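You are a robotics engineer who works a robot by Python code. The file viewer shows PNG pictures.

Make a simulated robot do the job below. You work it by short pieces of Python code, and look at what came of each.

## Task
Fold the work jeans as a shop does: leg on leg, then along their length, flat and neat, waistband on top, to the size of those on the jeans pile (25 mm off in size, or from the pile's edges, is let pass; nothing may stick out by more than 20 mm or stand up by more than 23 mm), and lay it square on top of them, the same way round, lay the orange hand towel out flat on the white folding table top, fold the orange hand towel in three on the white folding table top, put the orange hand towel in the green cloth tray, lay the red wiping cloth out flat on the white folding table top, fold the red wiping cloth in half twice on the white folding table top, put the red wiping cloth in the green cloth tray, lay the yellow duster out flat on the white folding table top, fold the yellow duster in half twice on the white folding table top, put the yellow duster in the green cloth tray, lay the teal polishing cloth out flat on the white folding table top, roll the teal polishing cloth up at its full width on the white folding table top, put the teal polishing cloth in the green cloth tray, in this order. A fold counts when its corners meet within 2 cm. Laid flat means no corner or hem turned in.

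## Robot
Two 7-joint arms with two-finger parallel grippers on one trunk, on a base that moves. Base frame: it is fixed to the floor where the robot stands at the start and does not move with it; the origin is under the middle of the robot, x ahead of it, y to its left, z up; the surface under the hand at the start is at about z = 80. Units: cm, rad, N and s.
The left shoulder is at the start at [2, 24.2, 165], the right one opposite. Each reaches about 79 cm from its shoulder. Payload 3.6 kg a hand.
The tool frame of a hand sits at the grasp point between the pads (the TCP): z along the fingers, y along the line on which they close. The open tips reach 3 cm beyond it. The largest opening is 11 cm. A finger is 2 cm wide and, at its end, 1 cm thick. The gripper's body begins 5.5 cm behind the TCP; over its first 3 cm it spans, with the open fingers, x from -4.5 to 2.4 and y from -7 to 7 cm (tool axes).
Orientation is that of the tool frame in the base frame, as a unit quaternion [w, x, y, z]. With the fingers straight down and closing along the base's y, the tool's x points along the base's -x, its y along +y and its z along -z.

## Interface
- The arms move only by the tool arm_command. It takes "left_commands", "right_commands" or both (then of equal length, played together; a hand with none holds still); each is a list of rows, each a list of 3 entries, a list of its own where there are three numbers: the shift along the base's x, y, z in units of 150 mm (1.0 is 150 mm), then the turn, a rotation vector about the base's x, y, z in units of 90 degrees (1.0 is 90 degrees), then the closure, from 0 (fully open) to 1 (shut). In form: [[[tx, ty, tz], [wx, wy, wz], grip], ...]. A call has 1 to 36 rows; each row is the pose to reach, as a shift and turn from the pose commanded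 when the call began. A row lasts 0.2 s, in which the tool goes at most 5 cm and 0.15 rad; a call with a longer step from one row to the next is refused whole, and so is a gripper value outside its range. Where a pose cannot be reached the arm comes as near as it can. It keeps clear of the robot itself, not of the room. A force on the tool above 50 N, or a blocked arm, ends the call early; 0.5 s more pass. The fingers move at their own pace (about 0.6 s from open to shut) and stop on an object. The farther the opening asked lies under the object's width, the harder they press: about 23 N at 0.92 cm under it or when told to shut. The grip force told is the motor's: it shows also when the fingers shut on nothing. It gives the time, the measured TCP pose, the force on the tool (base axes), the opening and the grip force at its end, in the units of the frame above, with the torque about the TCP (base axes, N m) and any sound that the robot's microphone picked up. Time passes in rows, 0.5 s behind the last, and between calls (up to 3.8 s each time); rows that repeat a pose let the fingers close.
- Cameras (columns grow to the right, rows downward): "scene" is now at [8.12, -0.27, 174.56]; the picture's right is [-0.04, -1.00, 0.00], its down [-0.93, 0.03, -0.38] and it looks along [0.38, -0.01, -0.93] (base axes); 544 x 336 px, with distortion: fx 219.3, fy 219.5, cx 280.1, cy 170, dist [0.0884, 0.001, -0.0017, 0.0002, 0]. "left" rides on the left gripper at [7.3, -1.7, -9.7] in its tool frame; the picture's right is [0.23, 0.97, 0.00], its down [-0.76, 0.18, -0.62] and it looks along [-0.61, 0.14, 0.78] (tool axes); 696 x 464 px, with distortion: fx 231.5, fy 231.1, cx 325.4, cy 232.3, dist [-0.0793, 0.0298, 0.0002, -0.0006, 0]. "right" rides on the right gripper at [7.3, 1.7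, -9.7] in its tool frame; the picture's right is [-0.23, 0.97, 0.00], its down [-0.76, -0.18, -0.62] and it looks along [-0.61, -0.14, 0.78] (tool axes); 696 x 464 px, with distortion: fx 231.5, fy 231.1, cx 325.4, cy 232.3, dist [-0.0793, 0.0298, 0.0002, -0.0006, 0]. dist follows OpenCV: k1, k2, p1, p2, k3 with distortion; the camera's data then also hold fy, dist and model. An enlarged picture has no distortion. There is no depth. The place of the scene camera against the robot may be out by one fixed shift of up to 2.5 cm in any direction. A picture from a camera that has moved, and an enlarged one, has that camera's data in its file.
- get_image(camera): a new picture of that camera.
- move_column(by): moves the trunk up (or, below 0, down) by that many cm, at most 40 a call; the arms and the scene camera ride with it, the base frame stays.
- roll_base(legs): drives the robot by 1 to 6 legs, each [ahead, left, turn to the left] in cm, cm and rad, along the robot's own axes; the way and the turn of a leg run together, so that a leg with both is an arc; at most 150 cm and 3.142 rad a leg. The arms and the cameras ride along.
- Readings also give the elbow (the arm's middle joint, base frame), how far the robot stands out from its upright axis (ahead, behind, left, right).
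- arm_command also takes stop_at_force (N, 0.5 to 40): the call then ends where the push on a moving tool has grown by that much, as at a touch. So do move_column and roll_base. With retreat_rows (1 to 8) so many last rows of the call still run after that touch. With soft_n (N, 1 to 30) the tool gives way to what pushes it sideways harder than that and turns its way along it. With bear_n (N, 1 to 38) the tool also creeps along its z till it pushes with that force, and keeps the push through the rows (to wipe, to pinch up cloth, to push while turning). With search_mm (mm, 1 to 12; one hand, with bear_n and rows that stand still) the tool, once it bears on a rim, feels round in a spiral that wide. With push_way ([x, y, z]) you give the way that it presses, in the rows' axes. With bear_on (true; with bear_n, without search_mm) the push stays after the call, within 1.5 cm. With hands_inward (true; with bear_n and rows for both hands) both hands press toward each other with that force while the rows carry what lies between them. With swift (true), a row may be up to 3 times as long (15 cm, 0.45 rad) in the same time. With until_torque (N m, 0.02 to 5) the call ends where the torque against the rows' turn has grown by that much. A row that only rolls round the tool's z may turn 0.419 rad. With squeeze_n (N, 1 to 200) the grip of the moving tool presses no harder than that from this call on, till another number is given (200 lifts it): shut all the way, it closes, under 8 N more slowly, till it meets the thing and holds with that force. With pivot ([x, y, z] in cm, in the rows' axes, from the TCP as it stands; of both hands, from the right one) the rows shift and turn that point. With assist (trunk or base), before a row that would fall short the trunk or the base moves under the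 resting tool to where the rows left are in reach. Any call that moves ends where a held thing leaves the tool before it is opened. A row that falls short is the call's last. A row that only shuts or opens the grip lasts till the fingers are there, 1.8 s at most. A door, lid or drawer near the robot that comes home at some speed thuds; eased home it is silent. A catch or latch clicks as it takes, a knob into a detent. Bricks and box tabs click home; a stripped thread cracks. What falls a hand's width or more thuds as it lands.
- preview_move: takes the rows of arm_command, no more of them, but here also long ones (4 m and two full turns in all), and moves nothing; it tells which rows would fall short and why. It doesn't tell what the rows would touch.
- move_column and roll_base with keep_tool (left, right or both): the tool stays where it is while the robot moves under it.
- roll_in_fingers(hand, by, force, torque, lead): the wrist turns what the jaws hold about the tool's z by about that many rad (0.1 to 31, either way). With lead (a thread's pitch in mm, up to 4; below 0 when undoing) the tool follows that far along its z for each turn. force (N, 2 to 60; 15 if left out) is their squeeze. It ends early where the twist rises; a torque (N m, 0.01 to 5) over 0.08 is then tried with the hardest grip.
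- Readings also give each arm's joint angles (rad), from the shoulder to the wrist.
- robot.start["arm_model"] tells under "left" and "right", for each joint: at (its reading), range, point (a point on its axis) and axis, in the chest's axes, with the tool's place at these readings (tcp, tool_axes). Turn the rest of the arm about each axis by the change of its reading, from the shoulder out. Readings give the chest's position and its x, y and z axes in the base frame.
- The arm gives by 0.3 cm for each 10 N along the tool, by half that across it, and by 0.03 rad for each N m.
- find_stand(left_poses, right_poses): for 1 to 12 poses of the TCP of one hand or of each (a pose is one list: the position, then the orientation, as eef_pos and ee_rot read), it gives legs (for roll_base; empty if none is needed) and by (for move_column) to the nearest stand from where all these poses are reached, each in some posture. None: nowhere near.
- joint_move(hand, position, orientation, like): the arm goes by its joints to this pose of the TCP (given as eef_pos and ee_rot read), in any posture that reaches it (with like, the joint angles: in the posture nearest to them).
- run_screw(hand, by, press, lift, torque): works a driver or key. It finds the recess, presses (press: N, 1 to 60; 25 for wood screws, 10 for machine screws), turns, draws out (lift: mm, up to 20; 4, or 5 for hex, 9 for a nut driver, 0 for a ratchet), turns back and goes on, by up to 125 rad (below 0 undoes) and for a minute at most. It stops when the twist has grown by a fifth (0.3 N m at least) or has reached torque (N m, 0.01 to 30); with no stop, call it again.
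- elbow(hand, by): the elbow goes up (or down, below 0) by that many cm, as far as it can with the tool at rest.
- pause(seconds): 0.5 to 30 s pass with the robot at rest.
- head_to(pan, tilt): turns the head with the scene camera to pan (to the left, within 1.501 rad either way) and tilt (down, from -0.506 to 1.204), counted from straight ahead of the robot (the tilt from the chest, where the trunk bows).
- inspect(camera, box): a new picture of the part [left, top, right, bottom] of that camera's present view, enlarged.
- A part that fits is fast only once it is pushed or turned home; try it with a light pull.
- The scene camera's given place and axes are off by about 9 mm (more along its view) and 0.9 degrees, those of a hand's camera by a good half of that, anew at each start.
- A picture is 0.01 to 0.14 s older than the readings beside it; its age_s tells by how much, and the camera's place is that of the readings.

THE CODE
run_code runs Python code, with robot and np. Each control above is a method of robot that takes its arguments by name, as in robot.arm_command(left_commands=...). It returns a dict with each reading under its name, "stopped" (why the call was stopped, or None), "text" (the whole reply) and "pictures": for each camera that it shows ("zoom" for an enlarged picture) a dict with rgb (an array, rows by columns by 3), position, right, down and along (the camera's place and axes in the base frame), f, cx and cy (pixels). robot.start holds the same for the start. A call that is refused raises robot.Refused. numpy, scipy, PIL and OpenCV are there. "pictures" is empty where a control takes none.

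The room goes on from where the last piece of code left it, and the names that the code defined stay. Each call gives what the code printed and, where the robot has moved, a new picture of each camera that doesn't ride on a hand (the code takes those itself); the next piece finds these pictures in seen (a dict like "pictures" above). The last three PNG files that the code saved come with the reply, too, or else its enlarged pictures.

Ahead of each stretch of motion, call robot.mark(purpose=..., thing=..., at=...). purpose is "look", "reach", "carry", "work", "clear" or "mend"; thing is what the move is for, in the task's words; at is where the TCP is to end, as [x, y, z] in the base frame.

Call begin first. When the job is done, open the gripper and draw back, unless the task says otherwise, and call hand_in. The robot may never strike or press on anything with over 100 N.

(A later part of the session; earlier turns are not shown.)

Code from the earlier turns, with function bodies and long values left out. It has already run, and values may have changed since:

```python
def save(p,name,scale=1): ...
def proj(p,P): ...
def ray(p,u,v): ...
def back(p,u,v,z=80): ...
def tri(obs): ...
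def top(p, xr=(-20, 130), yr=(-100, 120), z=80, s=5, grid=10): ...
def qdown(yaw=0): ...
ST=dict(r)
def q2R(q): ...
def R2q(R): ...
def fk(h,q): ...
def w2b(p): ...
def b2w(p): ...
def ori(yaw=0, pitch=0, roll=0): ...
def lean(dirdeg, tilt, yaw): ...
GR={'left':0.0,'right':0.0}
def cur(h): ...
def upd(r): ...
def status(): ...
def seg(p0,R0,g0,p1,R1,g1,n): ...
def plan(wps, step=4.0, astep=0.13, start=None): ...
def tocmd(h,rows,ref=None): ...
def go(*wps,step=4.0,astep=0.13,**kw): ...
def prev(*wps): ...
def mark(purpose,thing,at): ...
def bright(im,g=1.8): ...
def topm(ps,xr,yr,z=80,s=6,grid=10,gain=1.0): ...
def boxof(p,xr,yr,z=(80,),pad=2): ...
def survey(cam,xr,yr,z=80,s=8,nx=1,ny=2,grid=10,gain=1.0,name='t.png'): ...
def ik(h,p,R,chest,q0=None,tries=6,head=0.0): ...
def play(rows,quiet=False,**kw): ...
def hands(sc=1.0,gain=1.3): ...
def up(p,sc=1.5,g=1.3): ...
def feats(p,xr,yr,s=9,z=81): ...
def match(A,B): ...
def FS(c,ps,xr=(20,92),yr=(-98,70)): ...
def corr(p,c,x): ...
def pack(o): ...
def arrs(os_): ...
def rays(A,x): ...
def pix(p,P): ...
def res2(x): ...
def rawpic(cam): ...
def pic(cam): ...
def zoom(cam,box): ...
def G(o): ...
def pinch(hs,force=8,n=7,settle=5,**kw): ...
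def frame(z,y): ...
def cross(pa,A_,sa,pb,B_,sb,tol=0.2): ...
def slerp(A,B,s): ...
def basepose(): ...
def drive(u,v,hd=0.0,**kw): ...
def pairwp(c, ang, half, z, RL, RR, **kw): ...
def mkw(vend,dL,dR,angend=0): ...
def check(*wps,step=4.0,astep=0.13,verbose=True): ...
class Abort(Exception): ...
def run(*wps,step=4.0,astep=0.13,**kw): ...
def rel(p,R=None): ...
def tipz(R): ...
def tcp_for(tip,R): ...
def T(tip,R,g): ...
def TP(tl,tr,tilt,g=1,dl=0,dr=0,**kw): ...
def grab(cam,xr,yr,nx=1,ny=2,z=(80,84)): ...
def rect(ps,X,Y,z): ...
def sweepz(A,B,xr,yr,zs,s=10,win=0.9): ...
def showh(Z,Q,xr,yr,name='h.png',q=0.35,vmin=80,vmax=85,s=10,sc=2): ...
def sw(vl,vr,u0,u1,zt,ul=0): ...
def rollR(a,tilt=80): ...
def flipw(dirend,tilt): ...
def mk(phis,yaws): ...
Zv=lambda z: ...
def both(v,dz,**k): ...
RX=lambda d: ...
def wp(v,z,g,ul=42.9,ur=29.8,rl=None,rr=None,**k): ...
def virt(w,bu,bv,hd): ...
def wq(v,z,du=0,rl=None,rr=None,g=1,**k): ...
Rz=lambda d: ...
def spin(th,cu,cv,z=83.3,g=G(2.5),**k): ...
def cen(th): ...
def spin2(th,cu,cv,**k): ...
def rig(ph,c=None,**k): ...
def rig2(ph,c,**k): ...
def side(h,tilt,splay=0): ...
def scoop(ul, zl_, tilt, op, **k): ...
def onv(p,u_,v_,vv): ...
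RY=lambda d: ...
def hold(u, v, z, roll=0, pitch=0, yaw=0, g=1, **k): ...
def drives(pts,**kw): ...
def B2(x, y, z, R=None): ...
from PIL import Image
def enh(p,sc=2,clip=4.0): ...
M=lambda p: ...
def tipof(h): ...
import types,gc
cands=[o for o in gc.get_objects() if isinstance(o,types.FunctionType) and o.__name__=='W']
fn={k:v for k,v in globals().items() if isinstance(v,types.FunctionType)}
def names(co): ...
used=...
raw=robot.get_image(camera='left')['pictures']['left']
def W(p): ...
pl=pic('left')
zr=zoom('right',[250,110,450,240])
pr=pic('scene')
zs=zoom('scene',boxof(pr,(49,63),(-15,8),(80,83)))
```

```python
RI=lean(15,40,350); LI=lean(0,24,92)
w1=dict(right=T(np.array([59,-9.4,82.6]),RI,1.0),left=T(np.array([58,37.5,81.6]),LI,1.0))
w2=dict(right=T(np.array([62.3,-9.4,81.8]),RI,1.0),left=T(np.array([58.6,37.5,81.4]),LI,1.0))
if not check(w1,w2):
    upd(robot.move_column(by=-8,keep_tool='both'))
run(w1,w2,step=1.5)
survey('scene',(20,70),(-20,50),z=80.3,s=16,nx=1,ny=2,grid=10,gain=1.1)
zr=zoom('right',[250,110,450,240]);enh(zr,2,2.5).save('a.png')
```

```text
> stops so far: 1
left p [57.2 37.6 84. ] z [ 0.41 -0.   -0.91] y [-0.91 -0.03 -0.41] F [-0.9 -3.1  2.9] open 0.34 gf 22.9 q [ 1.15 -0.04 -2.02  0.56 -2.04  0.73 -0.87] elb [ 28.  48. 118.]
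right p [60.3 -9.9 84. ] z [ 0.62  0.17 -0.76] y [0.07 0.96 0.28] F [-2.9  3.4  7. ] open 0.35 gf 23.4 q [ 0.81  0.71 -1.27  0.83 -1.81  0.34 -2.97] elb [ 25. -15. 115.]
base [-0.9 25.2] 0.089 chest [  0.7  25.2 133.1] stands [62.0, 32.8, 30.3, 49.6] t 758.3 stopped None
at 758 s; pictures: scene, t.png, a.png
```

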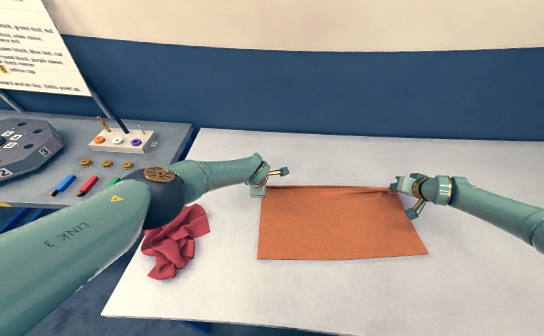

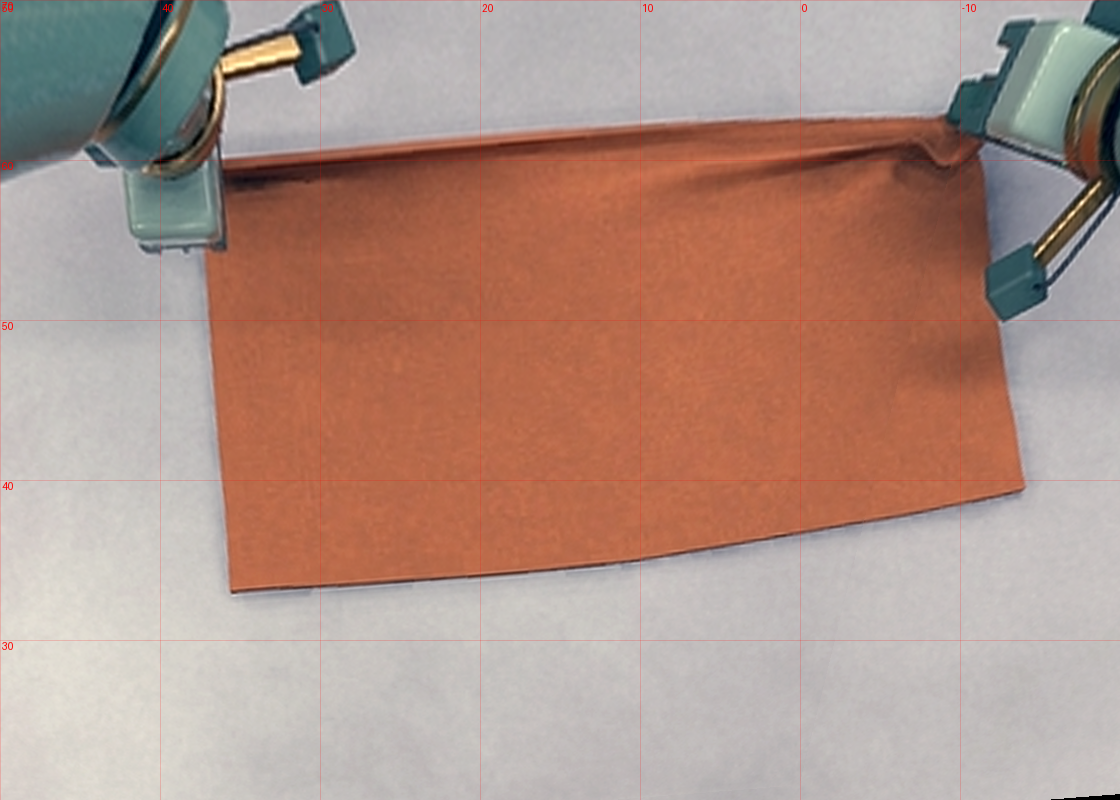

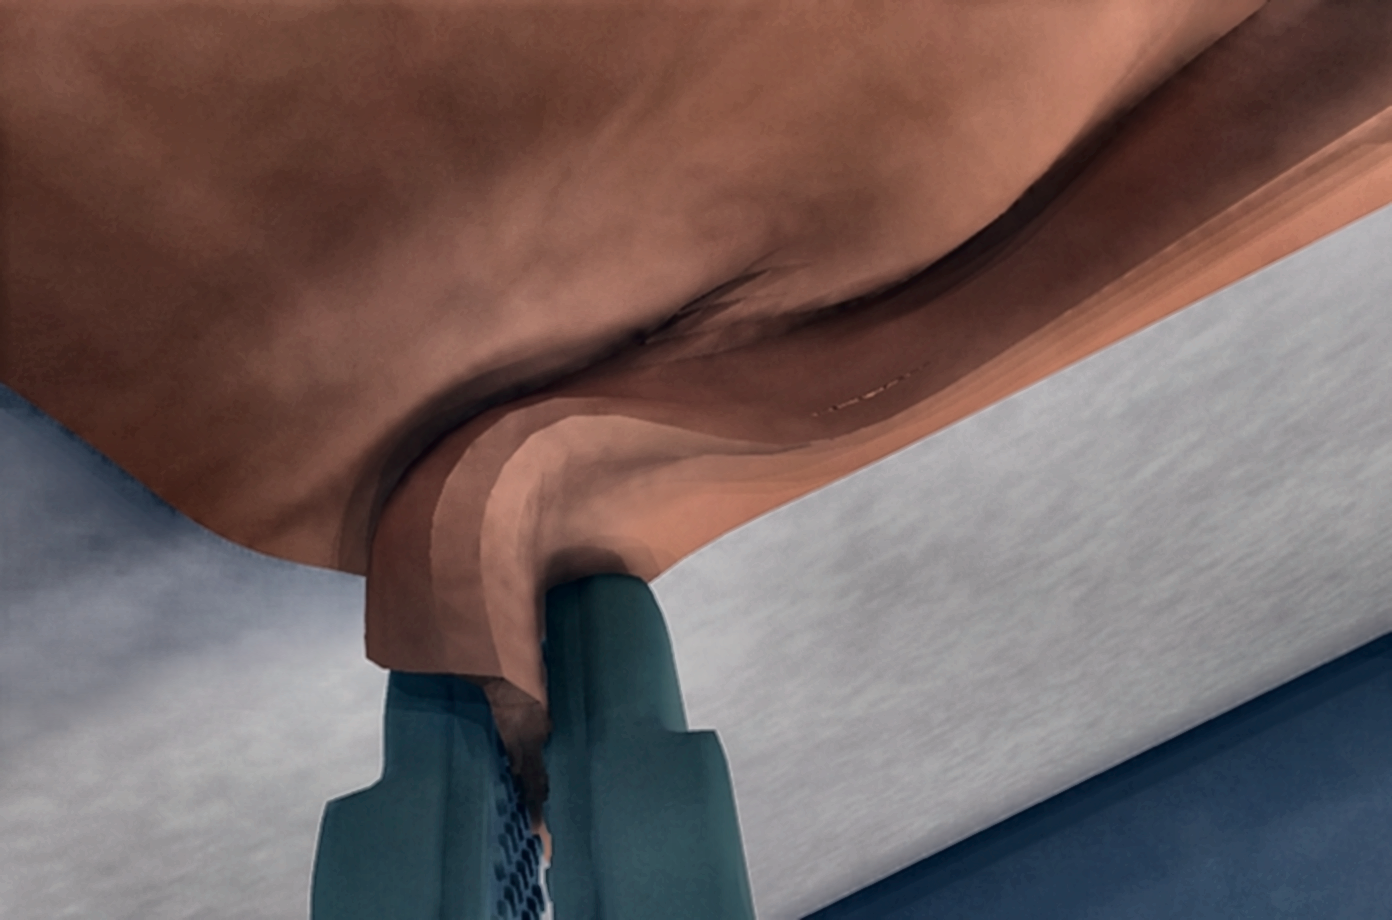

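```python
RJ=lean(15,40,332); RK=lean(10,45,332)
mark('mend','orange hand towel',(66,-9,84))
run(dict(right=T(np.array([62.8,-9.0,88]),RJ,1.0),left=T(np.array([58.8,37.4,82]),LI,1.0)),step=2)
upd(robot.move_column(by=-8,keep_tool='both')); status()
survey('scene',(25,75),(-20,50),z=80.3,s=16,nx=1,ny=2,grid=10,gain=1.1)
zr=zoom('right',[200,70,480,260]);enh(zr,2,2.5).save('a.png')
```

```text
> stops so far: 1
left p [57.8 37.5 84.6] z [ 0.4   0.01 -0.91] y [-0.91 -0.04 -0.4 ] F [-0.4 -1.6 -0.7] open 0.34 gf 22.7 q [ 1.16 -0.05 -2.02  0.52 -2.03  0.75 -0.89] elb [ 28.  47. 118.]
right p [61.1 -9.6 90.1] z [ 0.62  0.16 -0.77] y [0.32 0.84 0.43] F [0.8 1.4 0. ] open 0.28 gf 22.8 q [ 0.87  0.83 -1.24  1.09 -2.16  0.52 -2.35] elb [ 24. -18. 118.]
base [-0.9 25.2] 0.089 chest [  1.   25.2 133.1] stands [62.5, 32.8, 30.2, 52.4] t 759.5 stopped None
left p [57.8 37.2 84.6] z [ 0.4   0.01 -0.91] y [-0.91 -0.04 -0.4 ] F [ 0.  -1.3  0.7] open 0.34 gf 23.0 q [ 1.47  0.14 -2.1   1.09 -2.2   0.92 -0.58] elb [ 32.  54. 118.]
right p [61.1 -9.7 90.1] z [ 0.62  0.16 -0.77] y [0.32 0.85 0.43] F [-0.4 -0.1 -0.5] open 0.28 gf 23.2 q [ 0.99  1.03 -1.23  1.42 -2.3   0.71 -2.21] elb [ 24. -22. 115.]
base [-0.9 25.2] 0.089 chest [  2.5  25.3 125.3] stands [62.5, 32.8, 33.9, 56.3] t 761.5 stopped None
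at 762 s; pictures: scene, t.png, a.png
```

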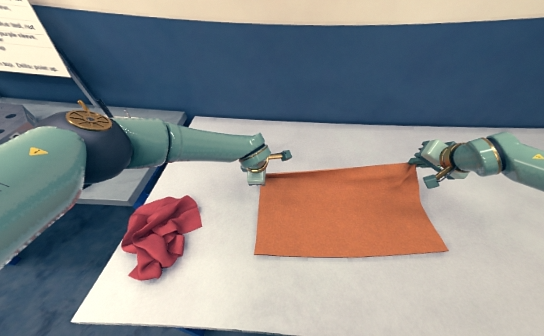

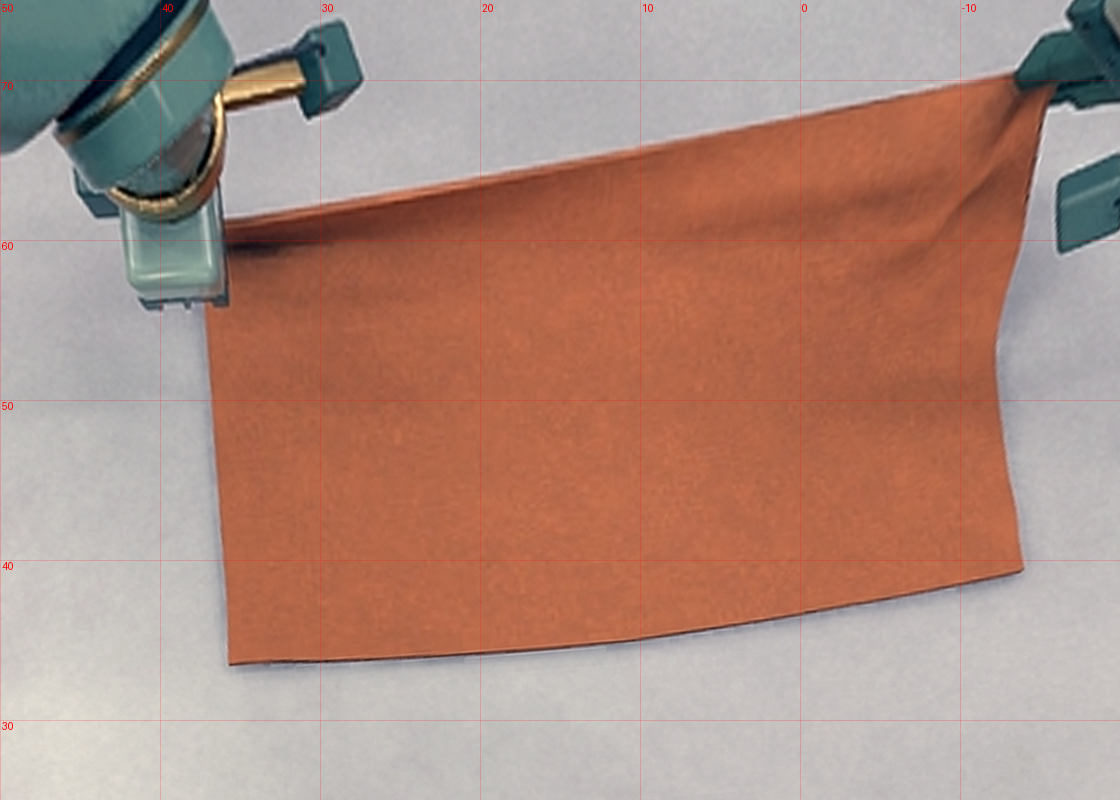

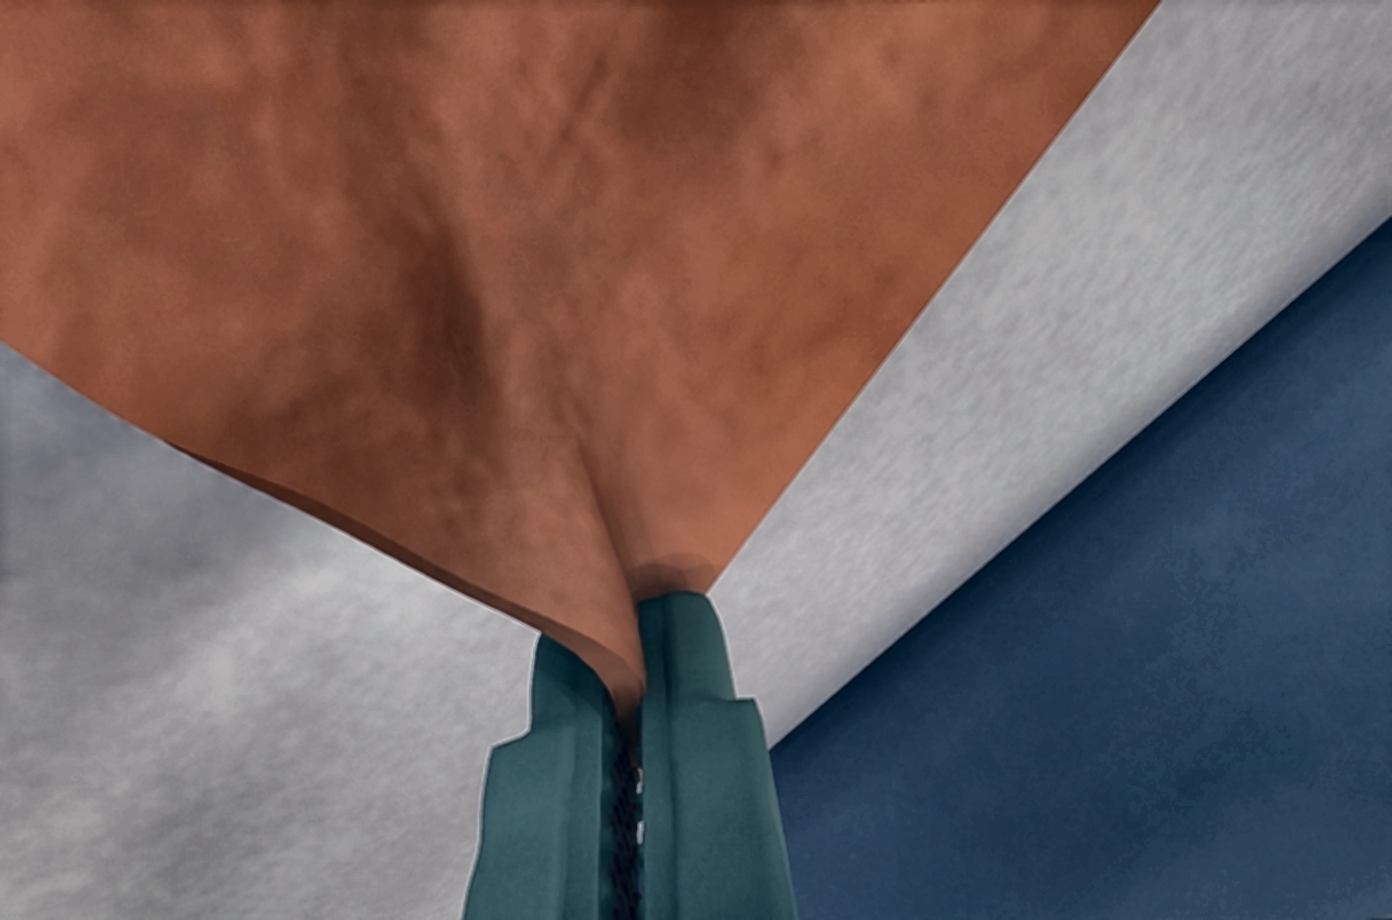

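```python
mark('work','orange hand towel',(66,-8.5,85))
w1=dict(right=T(np.array([66.3,-8.5,85.3]),RK,1.0),left=T(np.array([59.3,37.3,82]),LI,1.0))
w2=dict(right=T(np.array([67.6,-8.3,82.8]),RK,1.0),left=T(np.array([59.8,37.3,81.8]),LI,1.0))
run(w1,w2,step=1.5)
mark('clear','orange hand towel',(60,-12,98))
w3=dict(right=T(np.array([68.2,-9,83.0]),RK,G(3.5)),left=T(np.array([61,37.3,82]),LI,G(3.5)),n=4)
w4=dict(right=T(np.array([68.5,-10,88]),RK,G(3.5)),left=T(np.array([62.5,37.6,87]),LI,G(3.5)))
w5=dict(right=T(np.array([60,-18,98]),lean(15,30,300),G(3.5)),left=T(np.array([60,44,96]),lean(0,30,130),G(3.5)))
run(w3,w4,w5,step=3)
survey('scene',(25,75),(-20,50),z=80.3,s=16,nx=1,ny=2,grid=10,gain=1.1)
```

```text
> stops so far: 1
left p [58.6 37.5 84.7] z [ 0.41  0.   -0.91] y [-0.91 -0.04 -0.41] F [-0.5 -0.9 -0.5] open 0.34 gf 23.1 q [ 1.46  0.14 -2.09  1.05 -2.18  0.89 -0.62] elb [ 33.  54. 117.]
right p [65.7 -8.7 85. ] z [ 0.7   0.12 -0.7 ] y [0.29 0.85 0.44] F [0.2 0.6 0.6] open 0.28 gf 22.5 q [ 0.94  0.81 -1.22  1.09 -2.36  0.48 -2.18] elb [ 27. -18. 110.]
base [-0.9 25.2] 0.089 chest [  2.5  25.3 125.3] stands [66.4, 32.8, 33.7, 51.9] t 763.0 stopped None
  > stops so far: 1
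left p [58.4 43.8 98.4] z [ 0.5  -0.01 -0.86] y [-0.66 -0.64 -0.38] F [ 0.2  0.2 -0.5] open 3.53 gf 0.1 q [ 1.7   0.47 -1.96  1.51 -2.33  1.09  0.02] elb [ 30.  64. 125.]
right p [ 58.3 -18.3 100.7] z [ 0.48  0.13 -0.87] y [0.75 0.46 0.48] F [-0.7  0.5  0.5] open 3.54 gf 0.1 q [ 1.17  1.24 -1.16  1.46 -2.04  1.13 -2.11] elb [ 21. -26. 120.]
base [-0.9 25.2] 0.089 chest [  2.5  25.3 125.3] stands [64.6, 32.8, 43.5, 59.1] t 766.1 stopped None
at 766 s; pictures: scene, t.png
```

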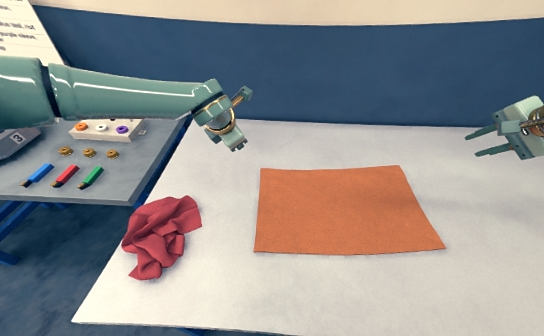

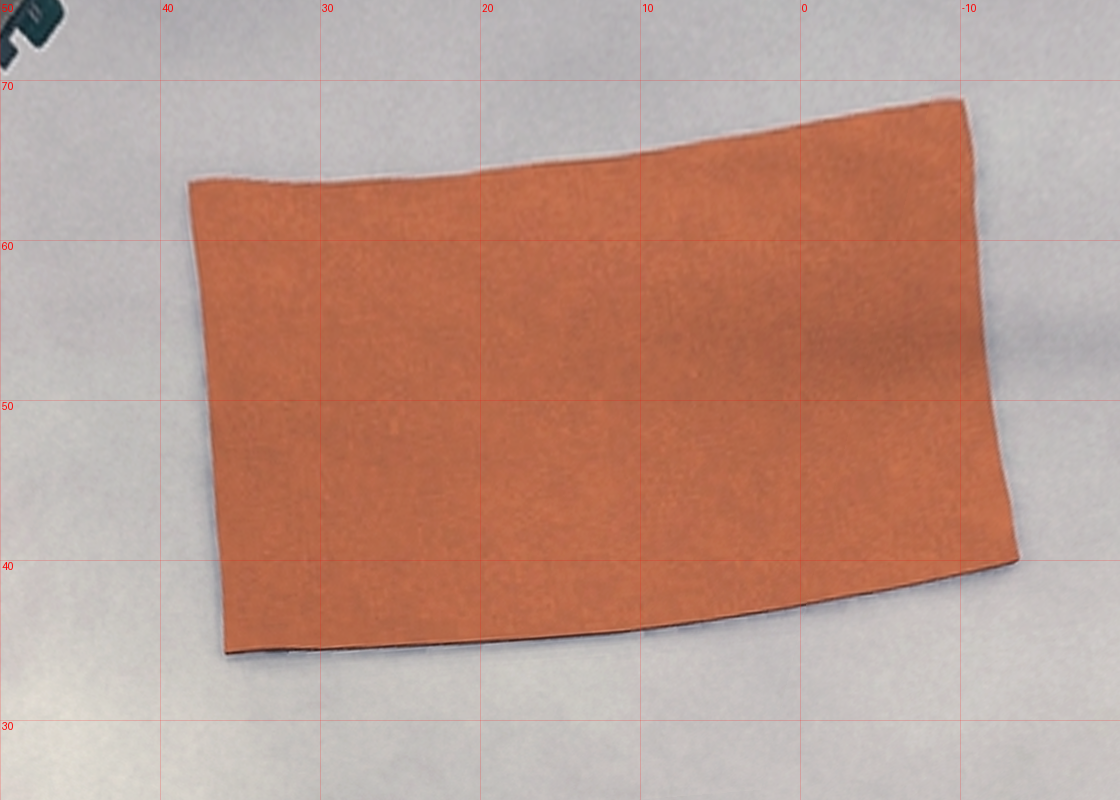

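```python
def v3(*a): return np.array(a,float)
HD=4.5
RP=Rz(HD)*RX(-6)*lean(0,17,180)
inw=Rz(HD).apply([0,-1,0])
Pn=v3(38.2,36.2,80.4); Pf=v3(60.8,38.0,80.4)
OP=4.0
cn=Pn+inw*(OP/2-0.4); cf=Pf+inw*(OP/2-0.4)
up5=v3(0,0,5)
mark('reach','orange hand towel',cn+v3(0,0,3))
w1=dict(right=T(v3(44,12,96),lean(30,22,235),G(OP)),left=T(v3(61,40,91),slerp(cur('left')[1],RP,0.6),G(OP)))
w2=dict(right=T(cn+up5,RP,G(OP)),left=T(cf+up5,RP,G(OP)))
print(check(w1,w2,dict(right=T(cn,RP,G(OP)),left=T(cf,RP,G(OP)))))
run(w1,w2)
pl=pic('left'); pr=pic('right')
a=topm([pl],(54,70),(28,46),80.4,35,2,1.3); b=topm([pr],(30,46),(28,46),80.4,35,2,1.3)
def sbs(ims,name='t.png'):
    ims=[i if isinstance(i,Image.Image) else Image.fromarray(i) for i in ims]
    o=Image.new('RGB',(sum(i.width for i in ims),max(i.height for i in ims))); x0=0
    for i in ims: o.paste(i,(x0,0)); x0+=i.width
    o.save(name)
sbs([a,b])
```

```text
True
  > stops so far: 1
left p [60.2 36.7 88.3] z [ 0.3  -0.07 -0.95] y [ 0.08 -0.99  0.1 ] F [ 0.5 -0.1  0.8] open 4.01 gf 0.1 q [ 1.39  0.15 -1.72  0.92 -2.17  1.15  0.57] elb [ 32.  54. 116.]
right p [37.7 34.6 88.1] z [ 0.3  -0.07 -0.95] y [ 0.08 -0.99  0.1 ] F [0.4 0.5 0.8] open 4.06 gf 0.1 q [ 1.42 -0.08 -1.92  1.56 -2.62  1.69  1.28] elb [ 36.   9. 116.]
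base [-0.9 25.2] 0.089 chest [  2.7  25.3 124.9] stands [68.3, 32.8, 33.1, 30.0] t 770.0 stopped None
at 770 s; pictures: scene, t.png
```

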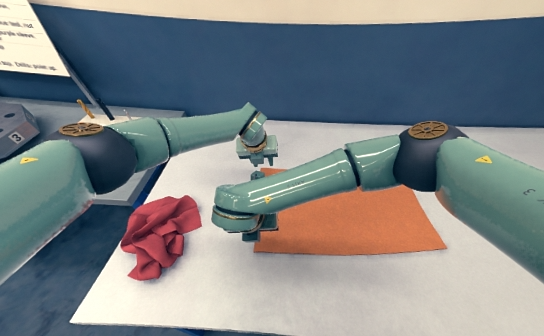

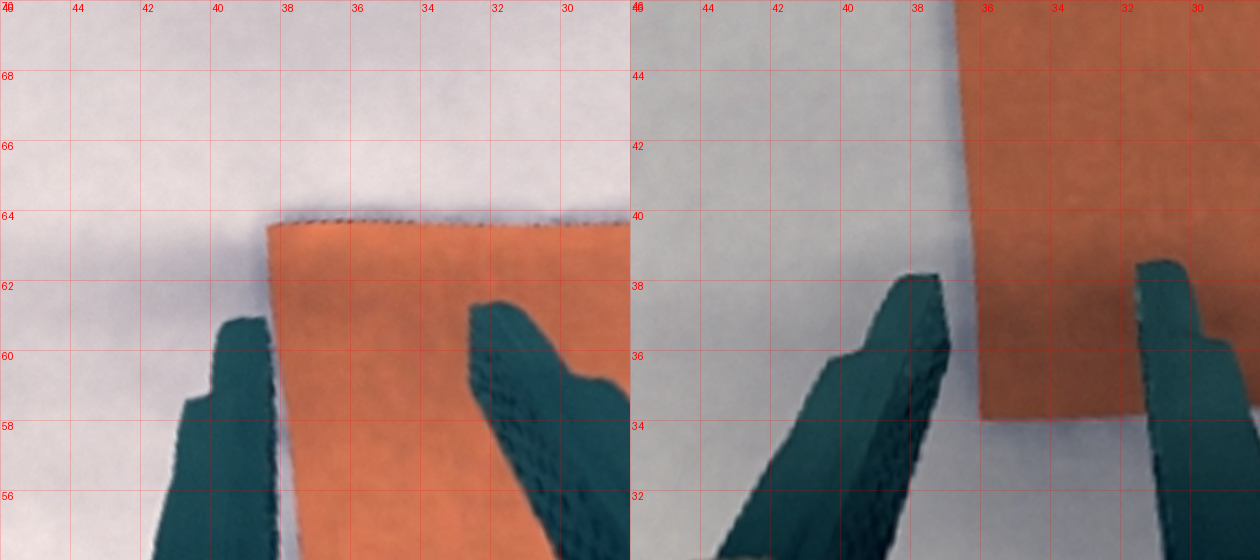

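```python
def pinch2(sh,force=7,n=8,settle=5,quiet=False):
    st={h:cur(h) for h in sh}
    w1={h:(st[h][0],st[h][1],GR[h]) for h in sh}; w1['n']=settle
    w2={h:(st[h][0]+sh[h],st[h][1],1.0) for h in sh}; w2['n']=n
    w3=dict(w2); w3['n']=1
    return go(w1,w2,w3,bear_n=force,quiet=quiet)
cn=v3(38.2,36.2,81.4)+inw*(OP/2-0.35); cf=v3(60.8,38.15,81.4)+inw*(OP/2-0.35)
run(dict(right=T(cn,RP,G(OP)),left=T(cf,RP,G(OP))),step=2)
pinch2({'left':inw*1.7,'right':inw*1.7},force=7)
print(tipof('left'),tipof('right'))
zl=zoom('left',[250,130,400,270]); zr=zoom('right',[250,130,400,270])
sbs([enh(zl,1,2),enh(zr,1,2)])
```

```text
> stops so far: 1
left p [59.9 36.9 84.2] z [ 0.3  -0.07 -0.95] y [ 0.08 -0.99  0.1 ] F [-0.6  0.3 -1. ] open 4.01 gf 0.0 q [ 1.3   0.1  -1.71  0.78 -2.16  1.07  0.54] elb [ 31.  52. 113.]
right p [37.4 34.9 84.4] z [ 0.3  -0.07 -0.95] y [ 0.08 -0.99  0.1 ] F [ 0.2 -0.2  0.1] open 4.06 gf 0.0 q [ 1.37 -0.12 -2.01  1.47 -2.6   1.57  1.34] elb [ 35.  10. 115.]
base [-0.9 25.2] 0.089 chest [  2.5  25.2 125.1] stands [68.1, 32.8, 31.4, 30.1] t 771.1 stopped None
  > stops so far: 1
left p [60.4 35.2 83.3] z [ 0.3  -0.08 -0.95] y [ 0.08 -0.99  0.11] F [0.7 1.  7.1] open 0.48 gf 14.7 q [ 1.28  0.   -1.7   0.64 -2.13  1.04  0.49] elb [ 31.  49. 113.]
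right p [37.8 33.3 83.4] z [ 0.3  -0.07 -0.95] y [ 0.09 -0.99  0.1 ] F [-0.6  3.1  8.3] open 0.58 gf 3.7 q [ 1.36 -0.08 -2.02  1.5  -2.62  1.54  1.35] elb [ 35.   9. 114.]
base [-0.9 25.2] 0.089 chest [  2.5  25.4 125. ] stands [68.3, 32.8, 29.6, 30.0] t 774.3 stopped None
[61.3508212  35.01583665 80.45997012] [38.66296718 33.08325572 80.53951896]
at 774 s; pictures: scene, t.png
```

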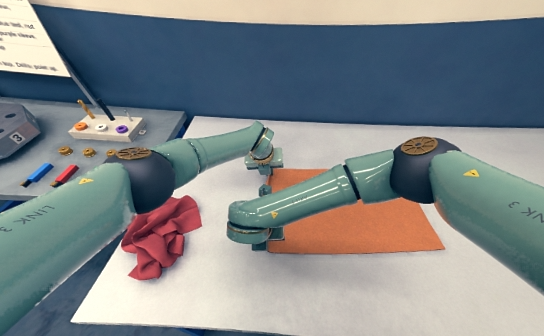

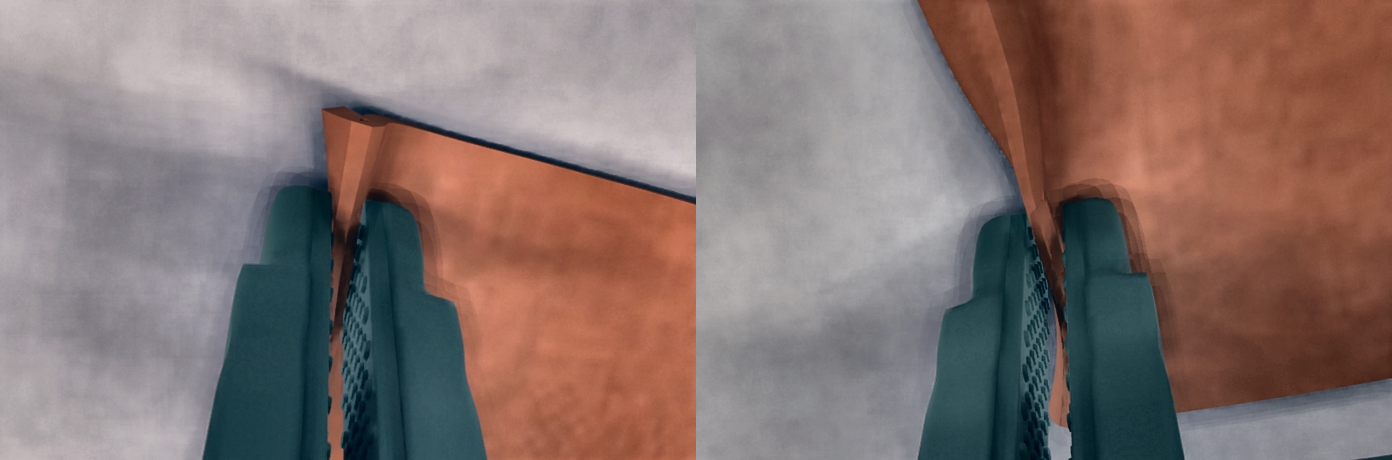

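```python
tl,tr=tipof('left'),tipof('right')
def RPr(roll,tilt=17): return Rz(HD)*RX(roll)*lean(0,tilt,180)
def both(d,R,g=1.0,**k): return dict(left=T(tl+d,R,g),right=T(tr+d,R,g),**k)
mark('work','orange hand towel',(63,10,85))
run(both(inw*0.6+v3(0,0,1.8),RP,n=2),both(inw*2.5+v3(0,0,5),RPr(0)),both(inw*5+v3(0,0,7),RPr(8)),step=2)
if min(ST['left_gripper_opening'] if 'left_gripper_opening' in ST else 1,1)>0: pass
print([k for k in ST if 'open' in k])
survey('scene',(25,75),(-20,50),z=80.3,s=16,nx=1,ny=2,grid=10,gain=1.1); hands()
```

```text
> stops so far: 1
left p [60.9 29.4 90. ] z [ 0.28  0.16 -0.95] y [ 0.08 -0.99 -0.14] F [ 0.5 -0.4  0.2] open 0.47 gf 14.7 q [ 1.39 -0.34 -1.81  0.29 -2.2   1.34  0.36] elb [ 30.  39. 116.]
right p [38.4 27.4 90.3] z [ 0.28  0.15 -0.95] y [ 0.07 -0.99 -0.14] F [-1.1 -0.7  0.4] open 0.58 gf 4.2 q [ 1.45  0.3  -1.9   1.94 -2.67  1.45  1.45] elb [ 37.  -3. 117.]
base [-0.9 25.2] 0.089 chest [  2.5  25.2 125. ] stands [68.2, 32.8, 31.0, 37.2] t 776.2 stopped None
['left_opening', 'right_opening']
at 776 s; pictures: scene, t.png, hands.png
```

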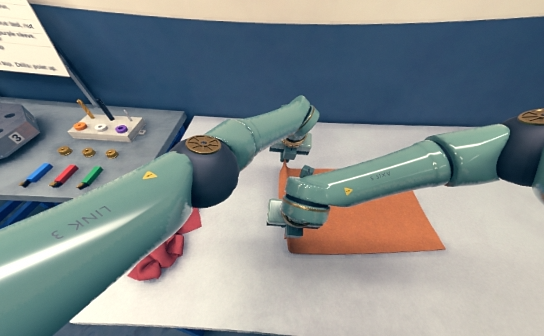

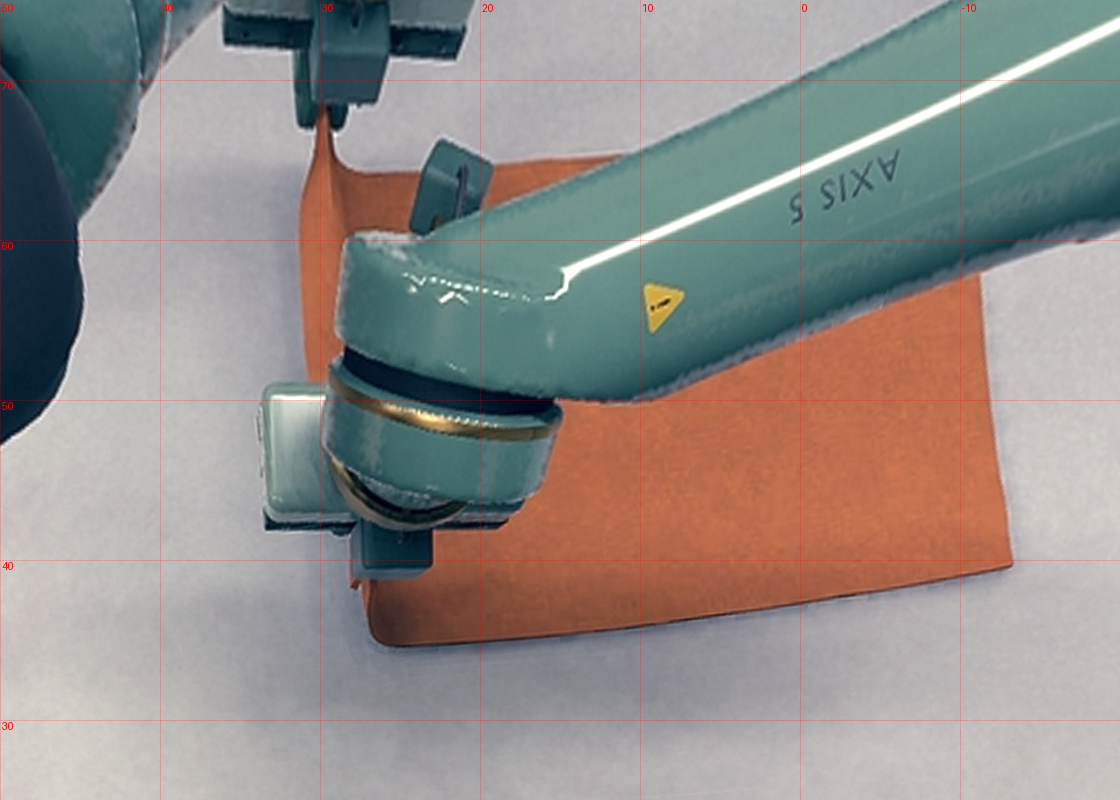

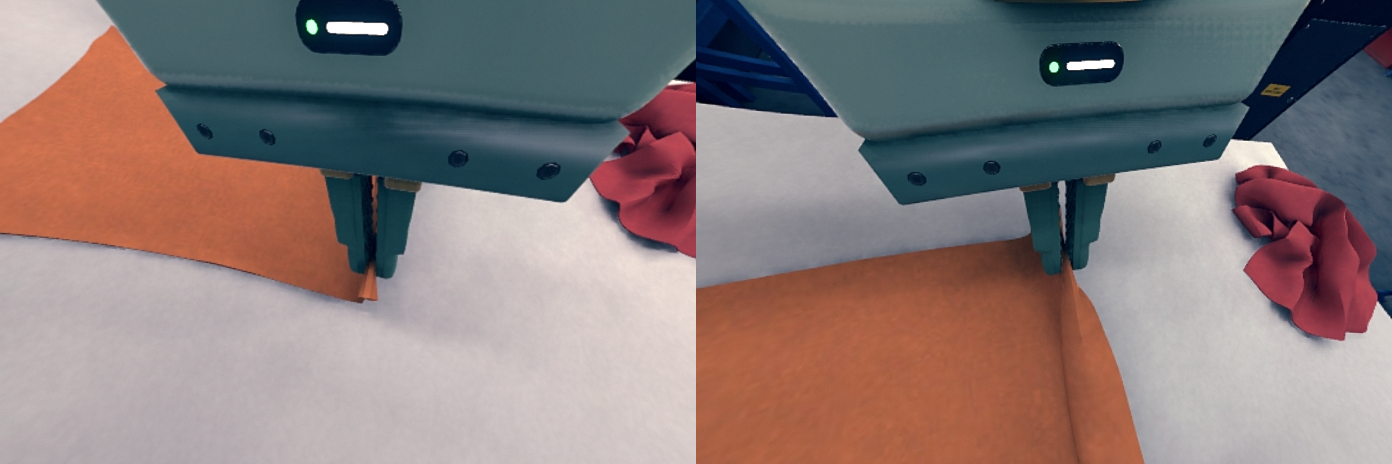

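```python
drive(-0.4,8.2,5.0); status()
survey('scene',(25,75),(-20,50),z=80.3,s=16,nx=1,ny=2,grid=10,gain=1.1); hands()
```

```text
left p [61.5 11.8 90. ] z [ 0.28  0.15 -0.95] y [ 0.07 -0.99 -0.14] F [-0.1 -0.1 -0.5] open 0.47 gf 14.8 q [ 1.39 -0.34 -1.81  0.29 -2.2   1.34  0.36] elb [ 31.  22. 116.]
right p [38.7 10.  90.3] z [ 0.28  0.15 -0.95] y [ 0.07 -0.99 -0.14] F [-0.4 -0.  -0.7] open 0.58 gf 3.8 q [ 1.45  0.3  -1.9   1.94 -2.67  1.45  1.45] elb [ 37. -20. 117.]
base [-0.7  8.2] 0.085 chest [  3.2   8.1 125. ] stands [68.2, 32.7, 30.9, 37.2] t 778.3 stopped None
left p [61.5 11.8 90. ] z [ 0.28  0.15 -0.95] y [ 0.07 -0.99 -0.14] F [-0.1 -0.1 -0.5] open 0.47 gf 14.8 q [ 1.39 -0.34 -1.81  0.29 -2.2   1.34  0.36] elb [ 31.  22. 116.]
right p [38.7 10.  90.3] z [ 0.28  0.15 -0.95] y [ 0.07 -0.99 -0.14] F [-0.4 -0.  -0.7] open 0.58 gf 3.8 q [ 1.45  0.3  -1.9   1.94 -2.67  1.45  1.45] elb [ 37. -20. 117.]
base [-0.7  8.2] 0.085 chest [  3.2   8.1 125. ] stands [68.2, 32.7, 30.9, 37.2] t 778.3 stopped None
at 778 s; pictures: scene, t.png, hands.png
```

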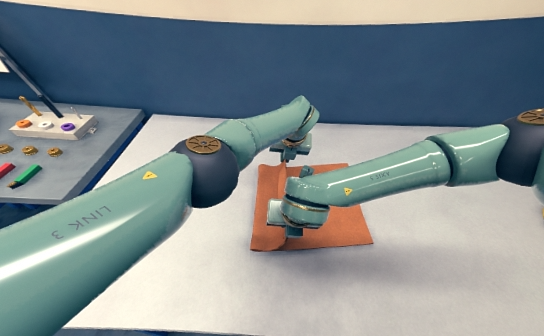

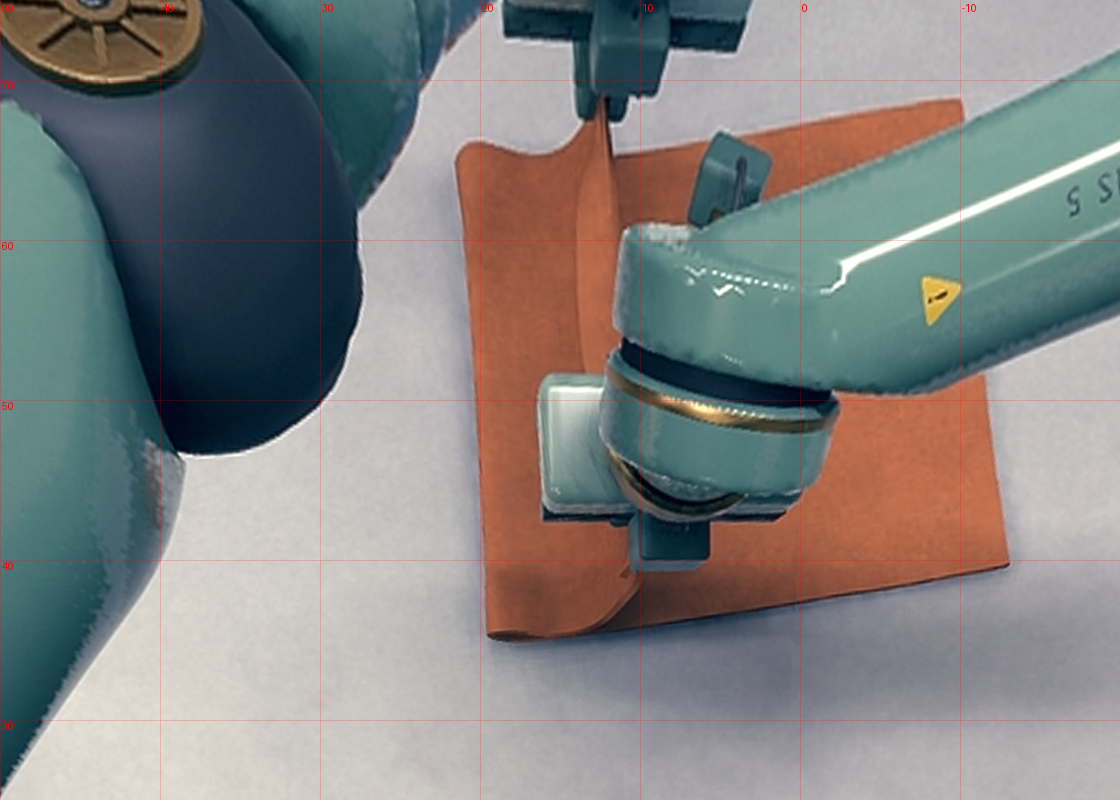

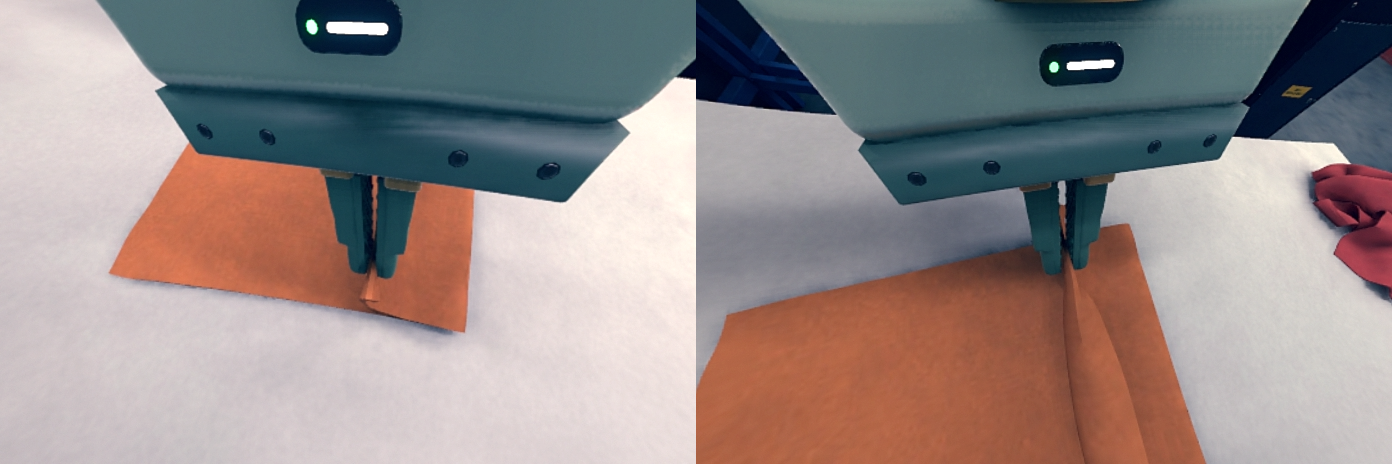

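```python
RQ=RPr(30,22)
tn=v3(40.5,7.3,82.8); tf=v3(63.2,9.5,82.8)
w1=dict(left=T(tf+v3(-0.2,0.6,2.2),RPr(20,20),1.0),right=T(tn+v3(-0.2,0.6,2.2),RPr(20,20),1.0))
w2=dict(left=T(tf,RQ,1.0),right=T(tn,RQ,1.0))
if check(w1,w2):
    run(w1,w2,step=1.5)
    pl=pic('left'); pr=pic('right')
    a=topm([pl],(54,72),(-2,24),81,25,2,1.3); b=topm([pr],(30,48),(-2,24),81,25,2,1.3)
    sbs([a,b]); hands()
```

```text
PREVIEW(4 rows): left hand would fall short: row 1, 2, 3, 4 (row 1: joint 2 at its end (1 is at the shoulder); short by 1.7 cm and 0.087 rad; the last pose is in reach with the trunk moved by -25.0 cm; with assist the robot looks for a place from which the rows are in reach)
right hand would fall short: row 3, 4 (row 3: joint 5 at its end (1 is at the shoulder); short by 0.7 cm and 0.052 rad; another posture of the arm reaches the last pose; with assist the robot looks for a place from which the rows are in reach)
at 778 s; pictures: scene
```

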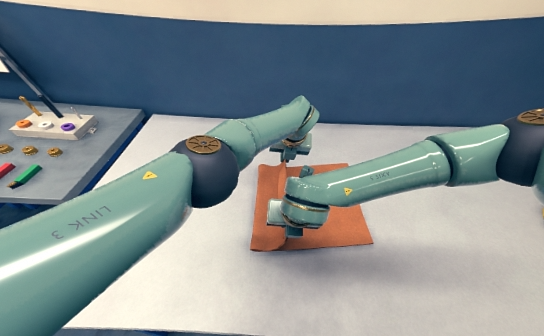

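```python
drive(-0.5,-2.5,5.0,keep_tool='both')
for roll,tr_ in ((30,22),(30,12),(25,10),(20,10)):
    w1=dict(left=T(tf+v3(-0.2,0.6,2.2),RPr(roll*0.7,20),1.0),right=T(tn+v3(-0.2,0.6,2.2),RPr(roll*0.7,tr_),1.0))
    w2=dict(left=T(tf,RPr(roll,22),1.0),right=T(tn,RPr(roll,tr_),1.0))
    print(roll,tr_,check(w1,w2))
```

```text
left p [61.5 12.  90. ] z [ 0.28  0.16 -0.95] y [ 0.08 -0.99 -0.14] F [0.2 0.8 0. ] open 0.47 gf 14.8 q [ 1.47  0.1  -1.85  0.88 -2.25  1.33  0.53] elb [ 34.  25. 118.]
right p [38.9 10.1 90.3] z [ 0.28  0.15 -0.95] y [ 0.07 -0.99 -0.14] F [-0.5  0.5  0.2] open 0.58 gf 4.0 q [ 1.41 -0.02 -1.84  1.61 -2.61  1.49  1.4 ] elb [ 37. -21. 116.]
base [-0.  -2.9] 0.092 chest [  3.5  -2.7 125.1] stands [69.0, 32.6, 32.0, 29.9] t 781.1 stopped None
PREVIEW(4 rows): left hand would fall short: row 3, 4 (row 3: the arm is stretched; short by 0.7 cm and 0.035 rad; the last pose is in reach with the trunk moved by -15.0 cm; with assist the robot looks for a place from which the rows are in reach)
right hand would fall short: row 4 (row 4: joint 5 at its end (1 is at the shoulder); short by 1.0 cm and 0.07 rad; another posture of the arm reaches the last pose; with assist the robot looks for a place from which the rows are in reach)
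30 22 False
PREVIEW(4 rows): left hand would fall short: row 3, 4 (row 3: the arm is stretched; short by 0.7 cm and 0.035 rad; the last pose is in reach with the trunk moved by -15.0 cm; with assist the robot looks for a place from which the rows are in reach)
30 12 False
PREVIEW(4 rows): left hand would fall short: row 4 (row 4: the arm is stretched; short by 0.9 cm and 0.052 rad; the last pose is in reach with the trunk moved by -10.0 cm; with assist the robot looks for a place from which the rows are in reach)
25 10 False
20 10 True
at 781 s; pictures: scene
```

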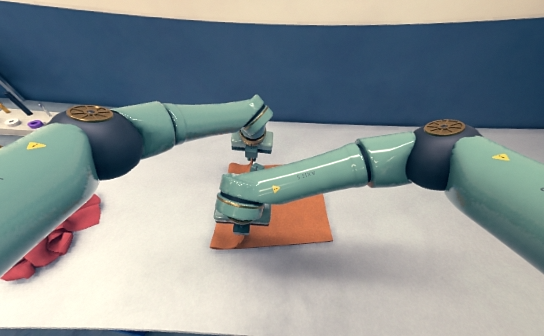

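```python
RQl=RPr(28,29); RQr=RPr(30,12)
w1=dict(left=T(tf+v3(-0.2,0.6,2.2),RPr(20,25),1.0),right=T(tn+v3(-0.2,0.6,2.2),RPr(20,14),1.0))
w2=dict(left=T(tf+v3(0.3,0,0),RQl,1.0),right=T(tn,RQr,1.0))
run(w1,w2,step=1.5)
pl=pic('left'); pr=pic('right')
a=topm([pl],(54,72),(-2,24),81,25,2,1.3); b=topm([pr],(30,48),(-2,24),81,25,2,1.3)
sbs([a,b]); hands()
```

```text
> stops so far: 1
left p [62.   8.2 85.2] z [ 0.45  0.45 -0.77] y [ 0.07 -0.88 -0.47] F [-2.  -0.1  0.5] open 0.47 gf 14.4 q [ 1.27 -0.33 -2.07  0.3  -2.47  1.28  0.54] elb [ 30.  11. 112.]
right p [39.7  5.7 85.6] z [ 0.17  0.5  -0.85] y [ 0.07 -0.86 -0.5 ] F [ 0.9 -0.5 -0.1] open 0.58 gf 3.4 q [ 1.13  0.33 -1.71  1.72 -2.63  0.98  1.4 ] elb [ 34. -32. 109.]
base [-0.  -2.8] 0.092 chest [  3.4  -2.7 125. ] stands [66.2, 32.6, 31.0, 37.6] t 783.3 stopped None
at 783 s; pictures: scene, t.png, hands.png
```

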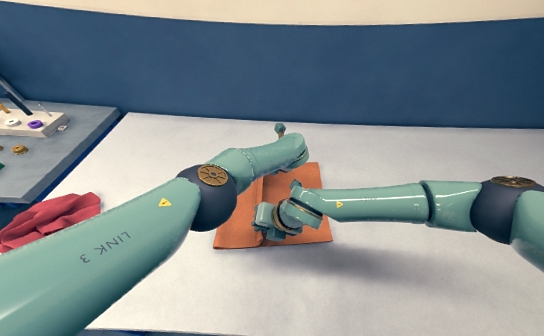

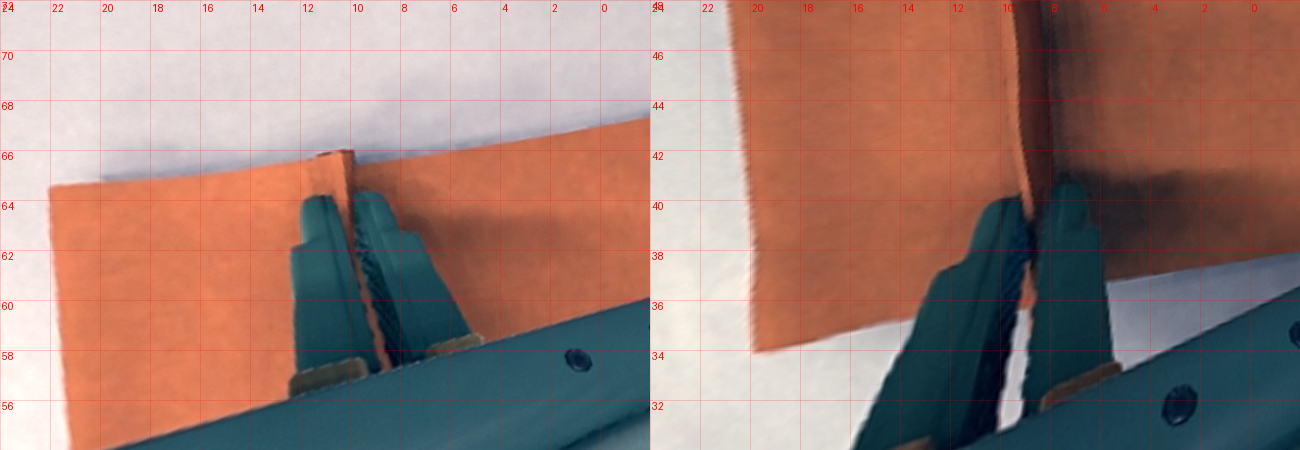

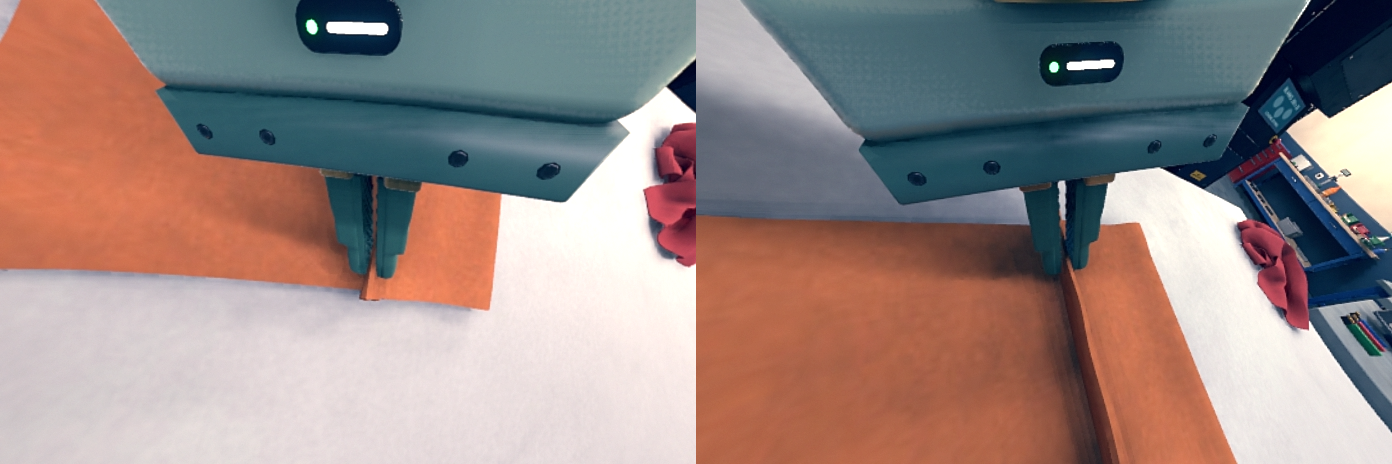

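```python
mark('clear','orange hand towel',tf+v3(0,-3,4))
run(dict(left=T(tf+v3(0.3,-0.5,0.2),RQl,G(2.5)),right=T(tn+v3(0,-0.5,0.2),RQr,G(2.5)),n=3))
pl=pic('left'); pr=pic('right')
a=topm([pl],(54,72),(-2,24),81,25,2,1.3); b=topm([pr],(30,48),(-2,24),81,25,2,1.3)
sbs([a,b]); hands()
```

```text
> stops so far: 1
left p [62.2  7.7 85.4] z [ 0.45  0.44 -0.77] y [ 0.07 -0.88 -0.47] F [ 0.4 -0.4 -0.4] open 2.54 gf 0.0 q [ 1.26 -0.34 -2.06  0.28 -2.47  1.27  0.53] elb [ 30.  11. 112.]
right p [40.1  5.3 85.3] z [ 0.17  0.51 -0.85] y [ 0.07 -0.86 -0.5 ] F [ 0.5 -0.3 -0.2] open 2.49 gf 0.0 q [ 1.13  0.34 -1.7   1.72 -2.6   0.97  1.38] elb [ 34. -32. 109.]
base [-0.  -2.8] 0.092 chest [  3.4  -2.8 125. ] stands [66.1, 32.6, 31.0, 37.9] t 784.4 stopped None
at 784 s; pictures: scene, t.png, hands.png
```

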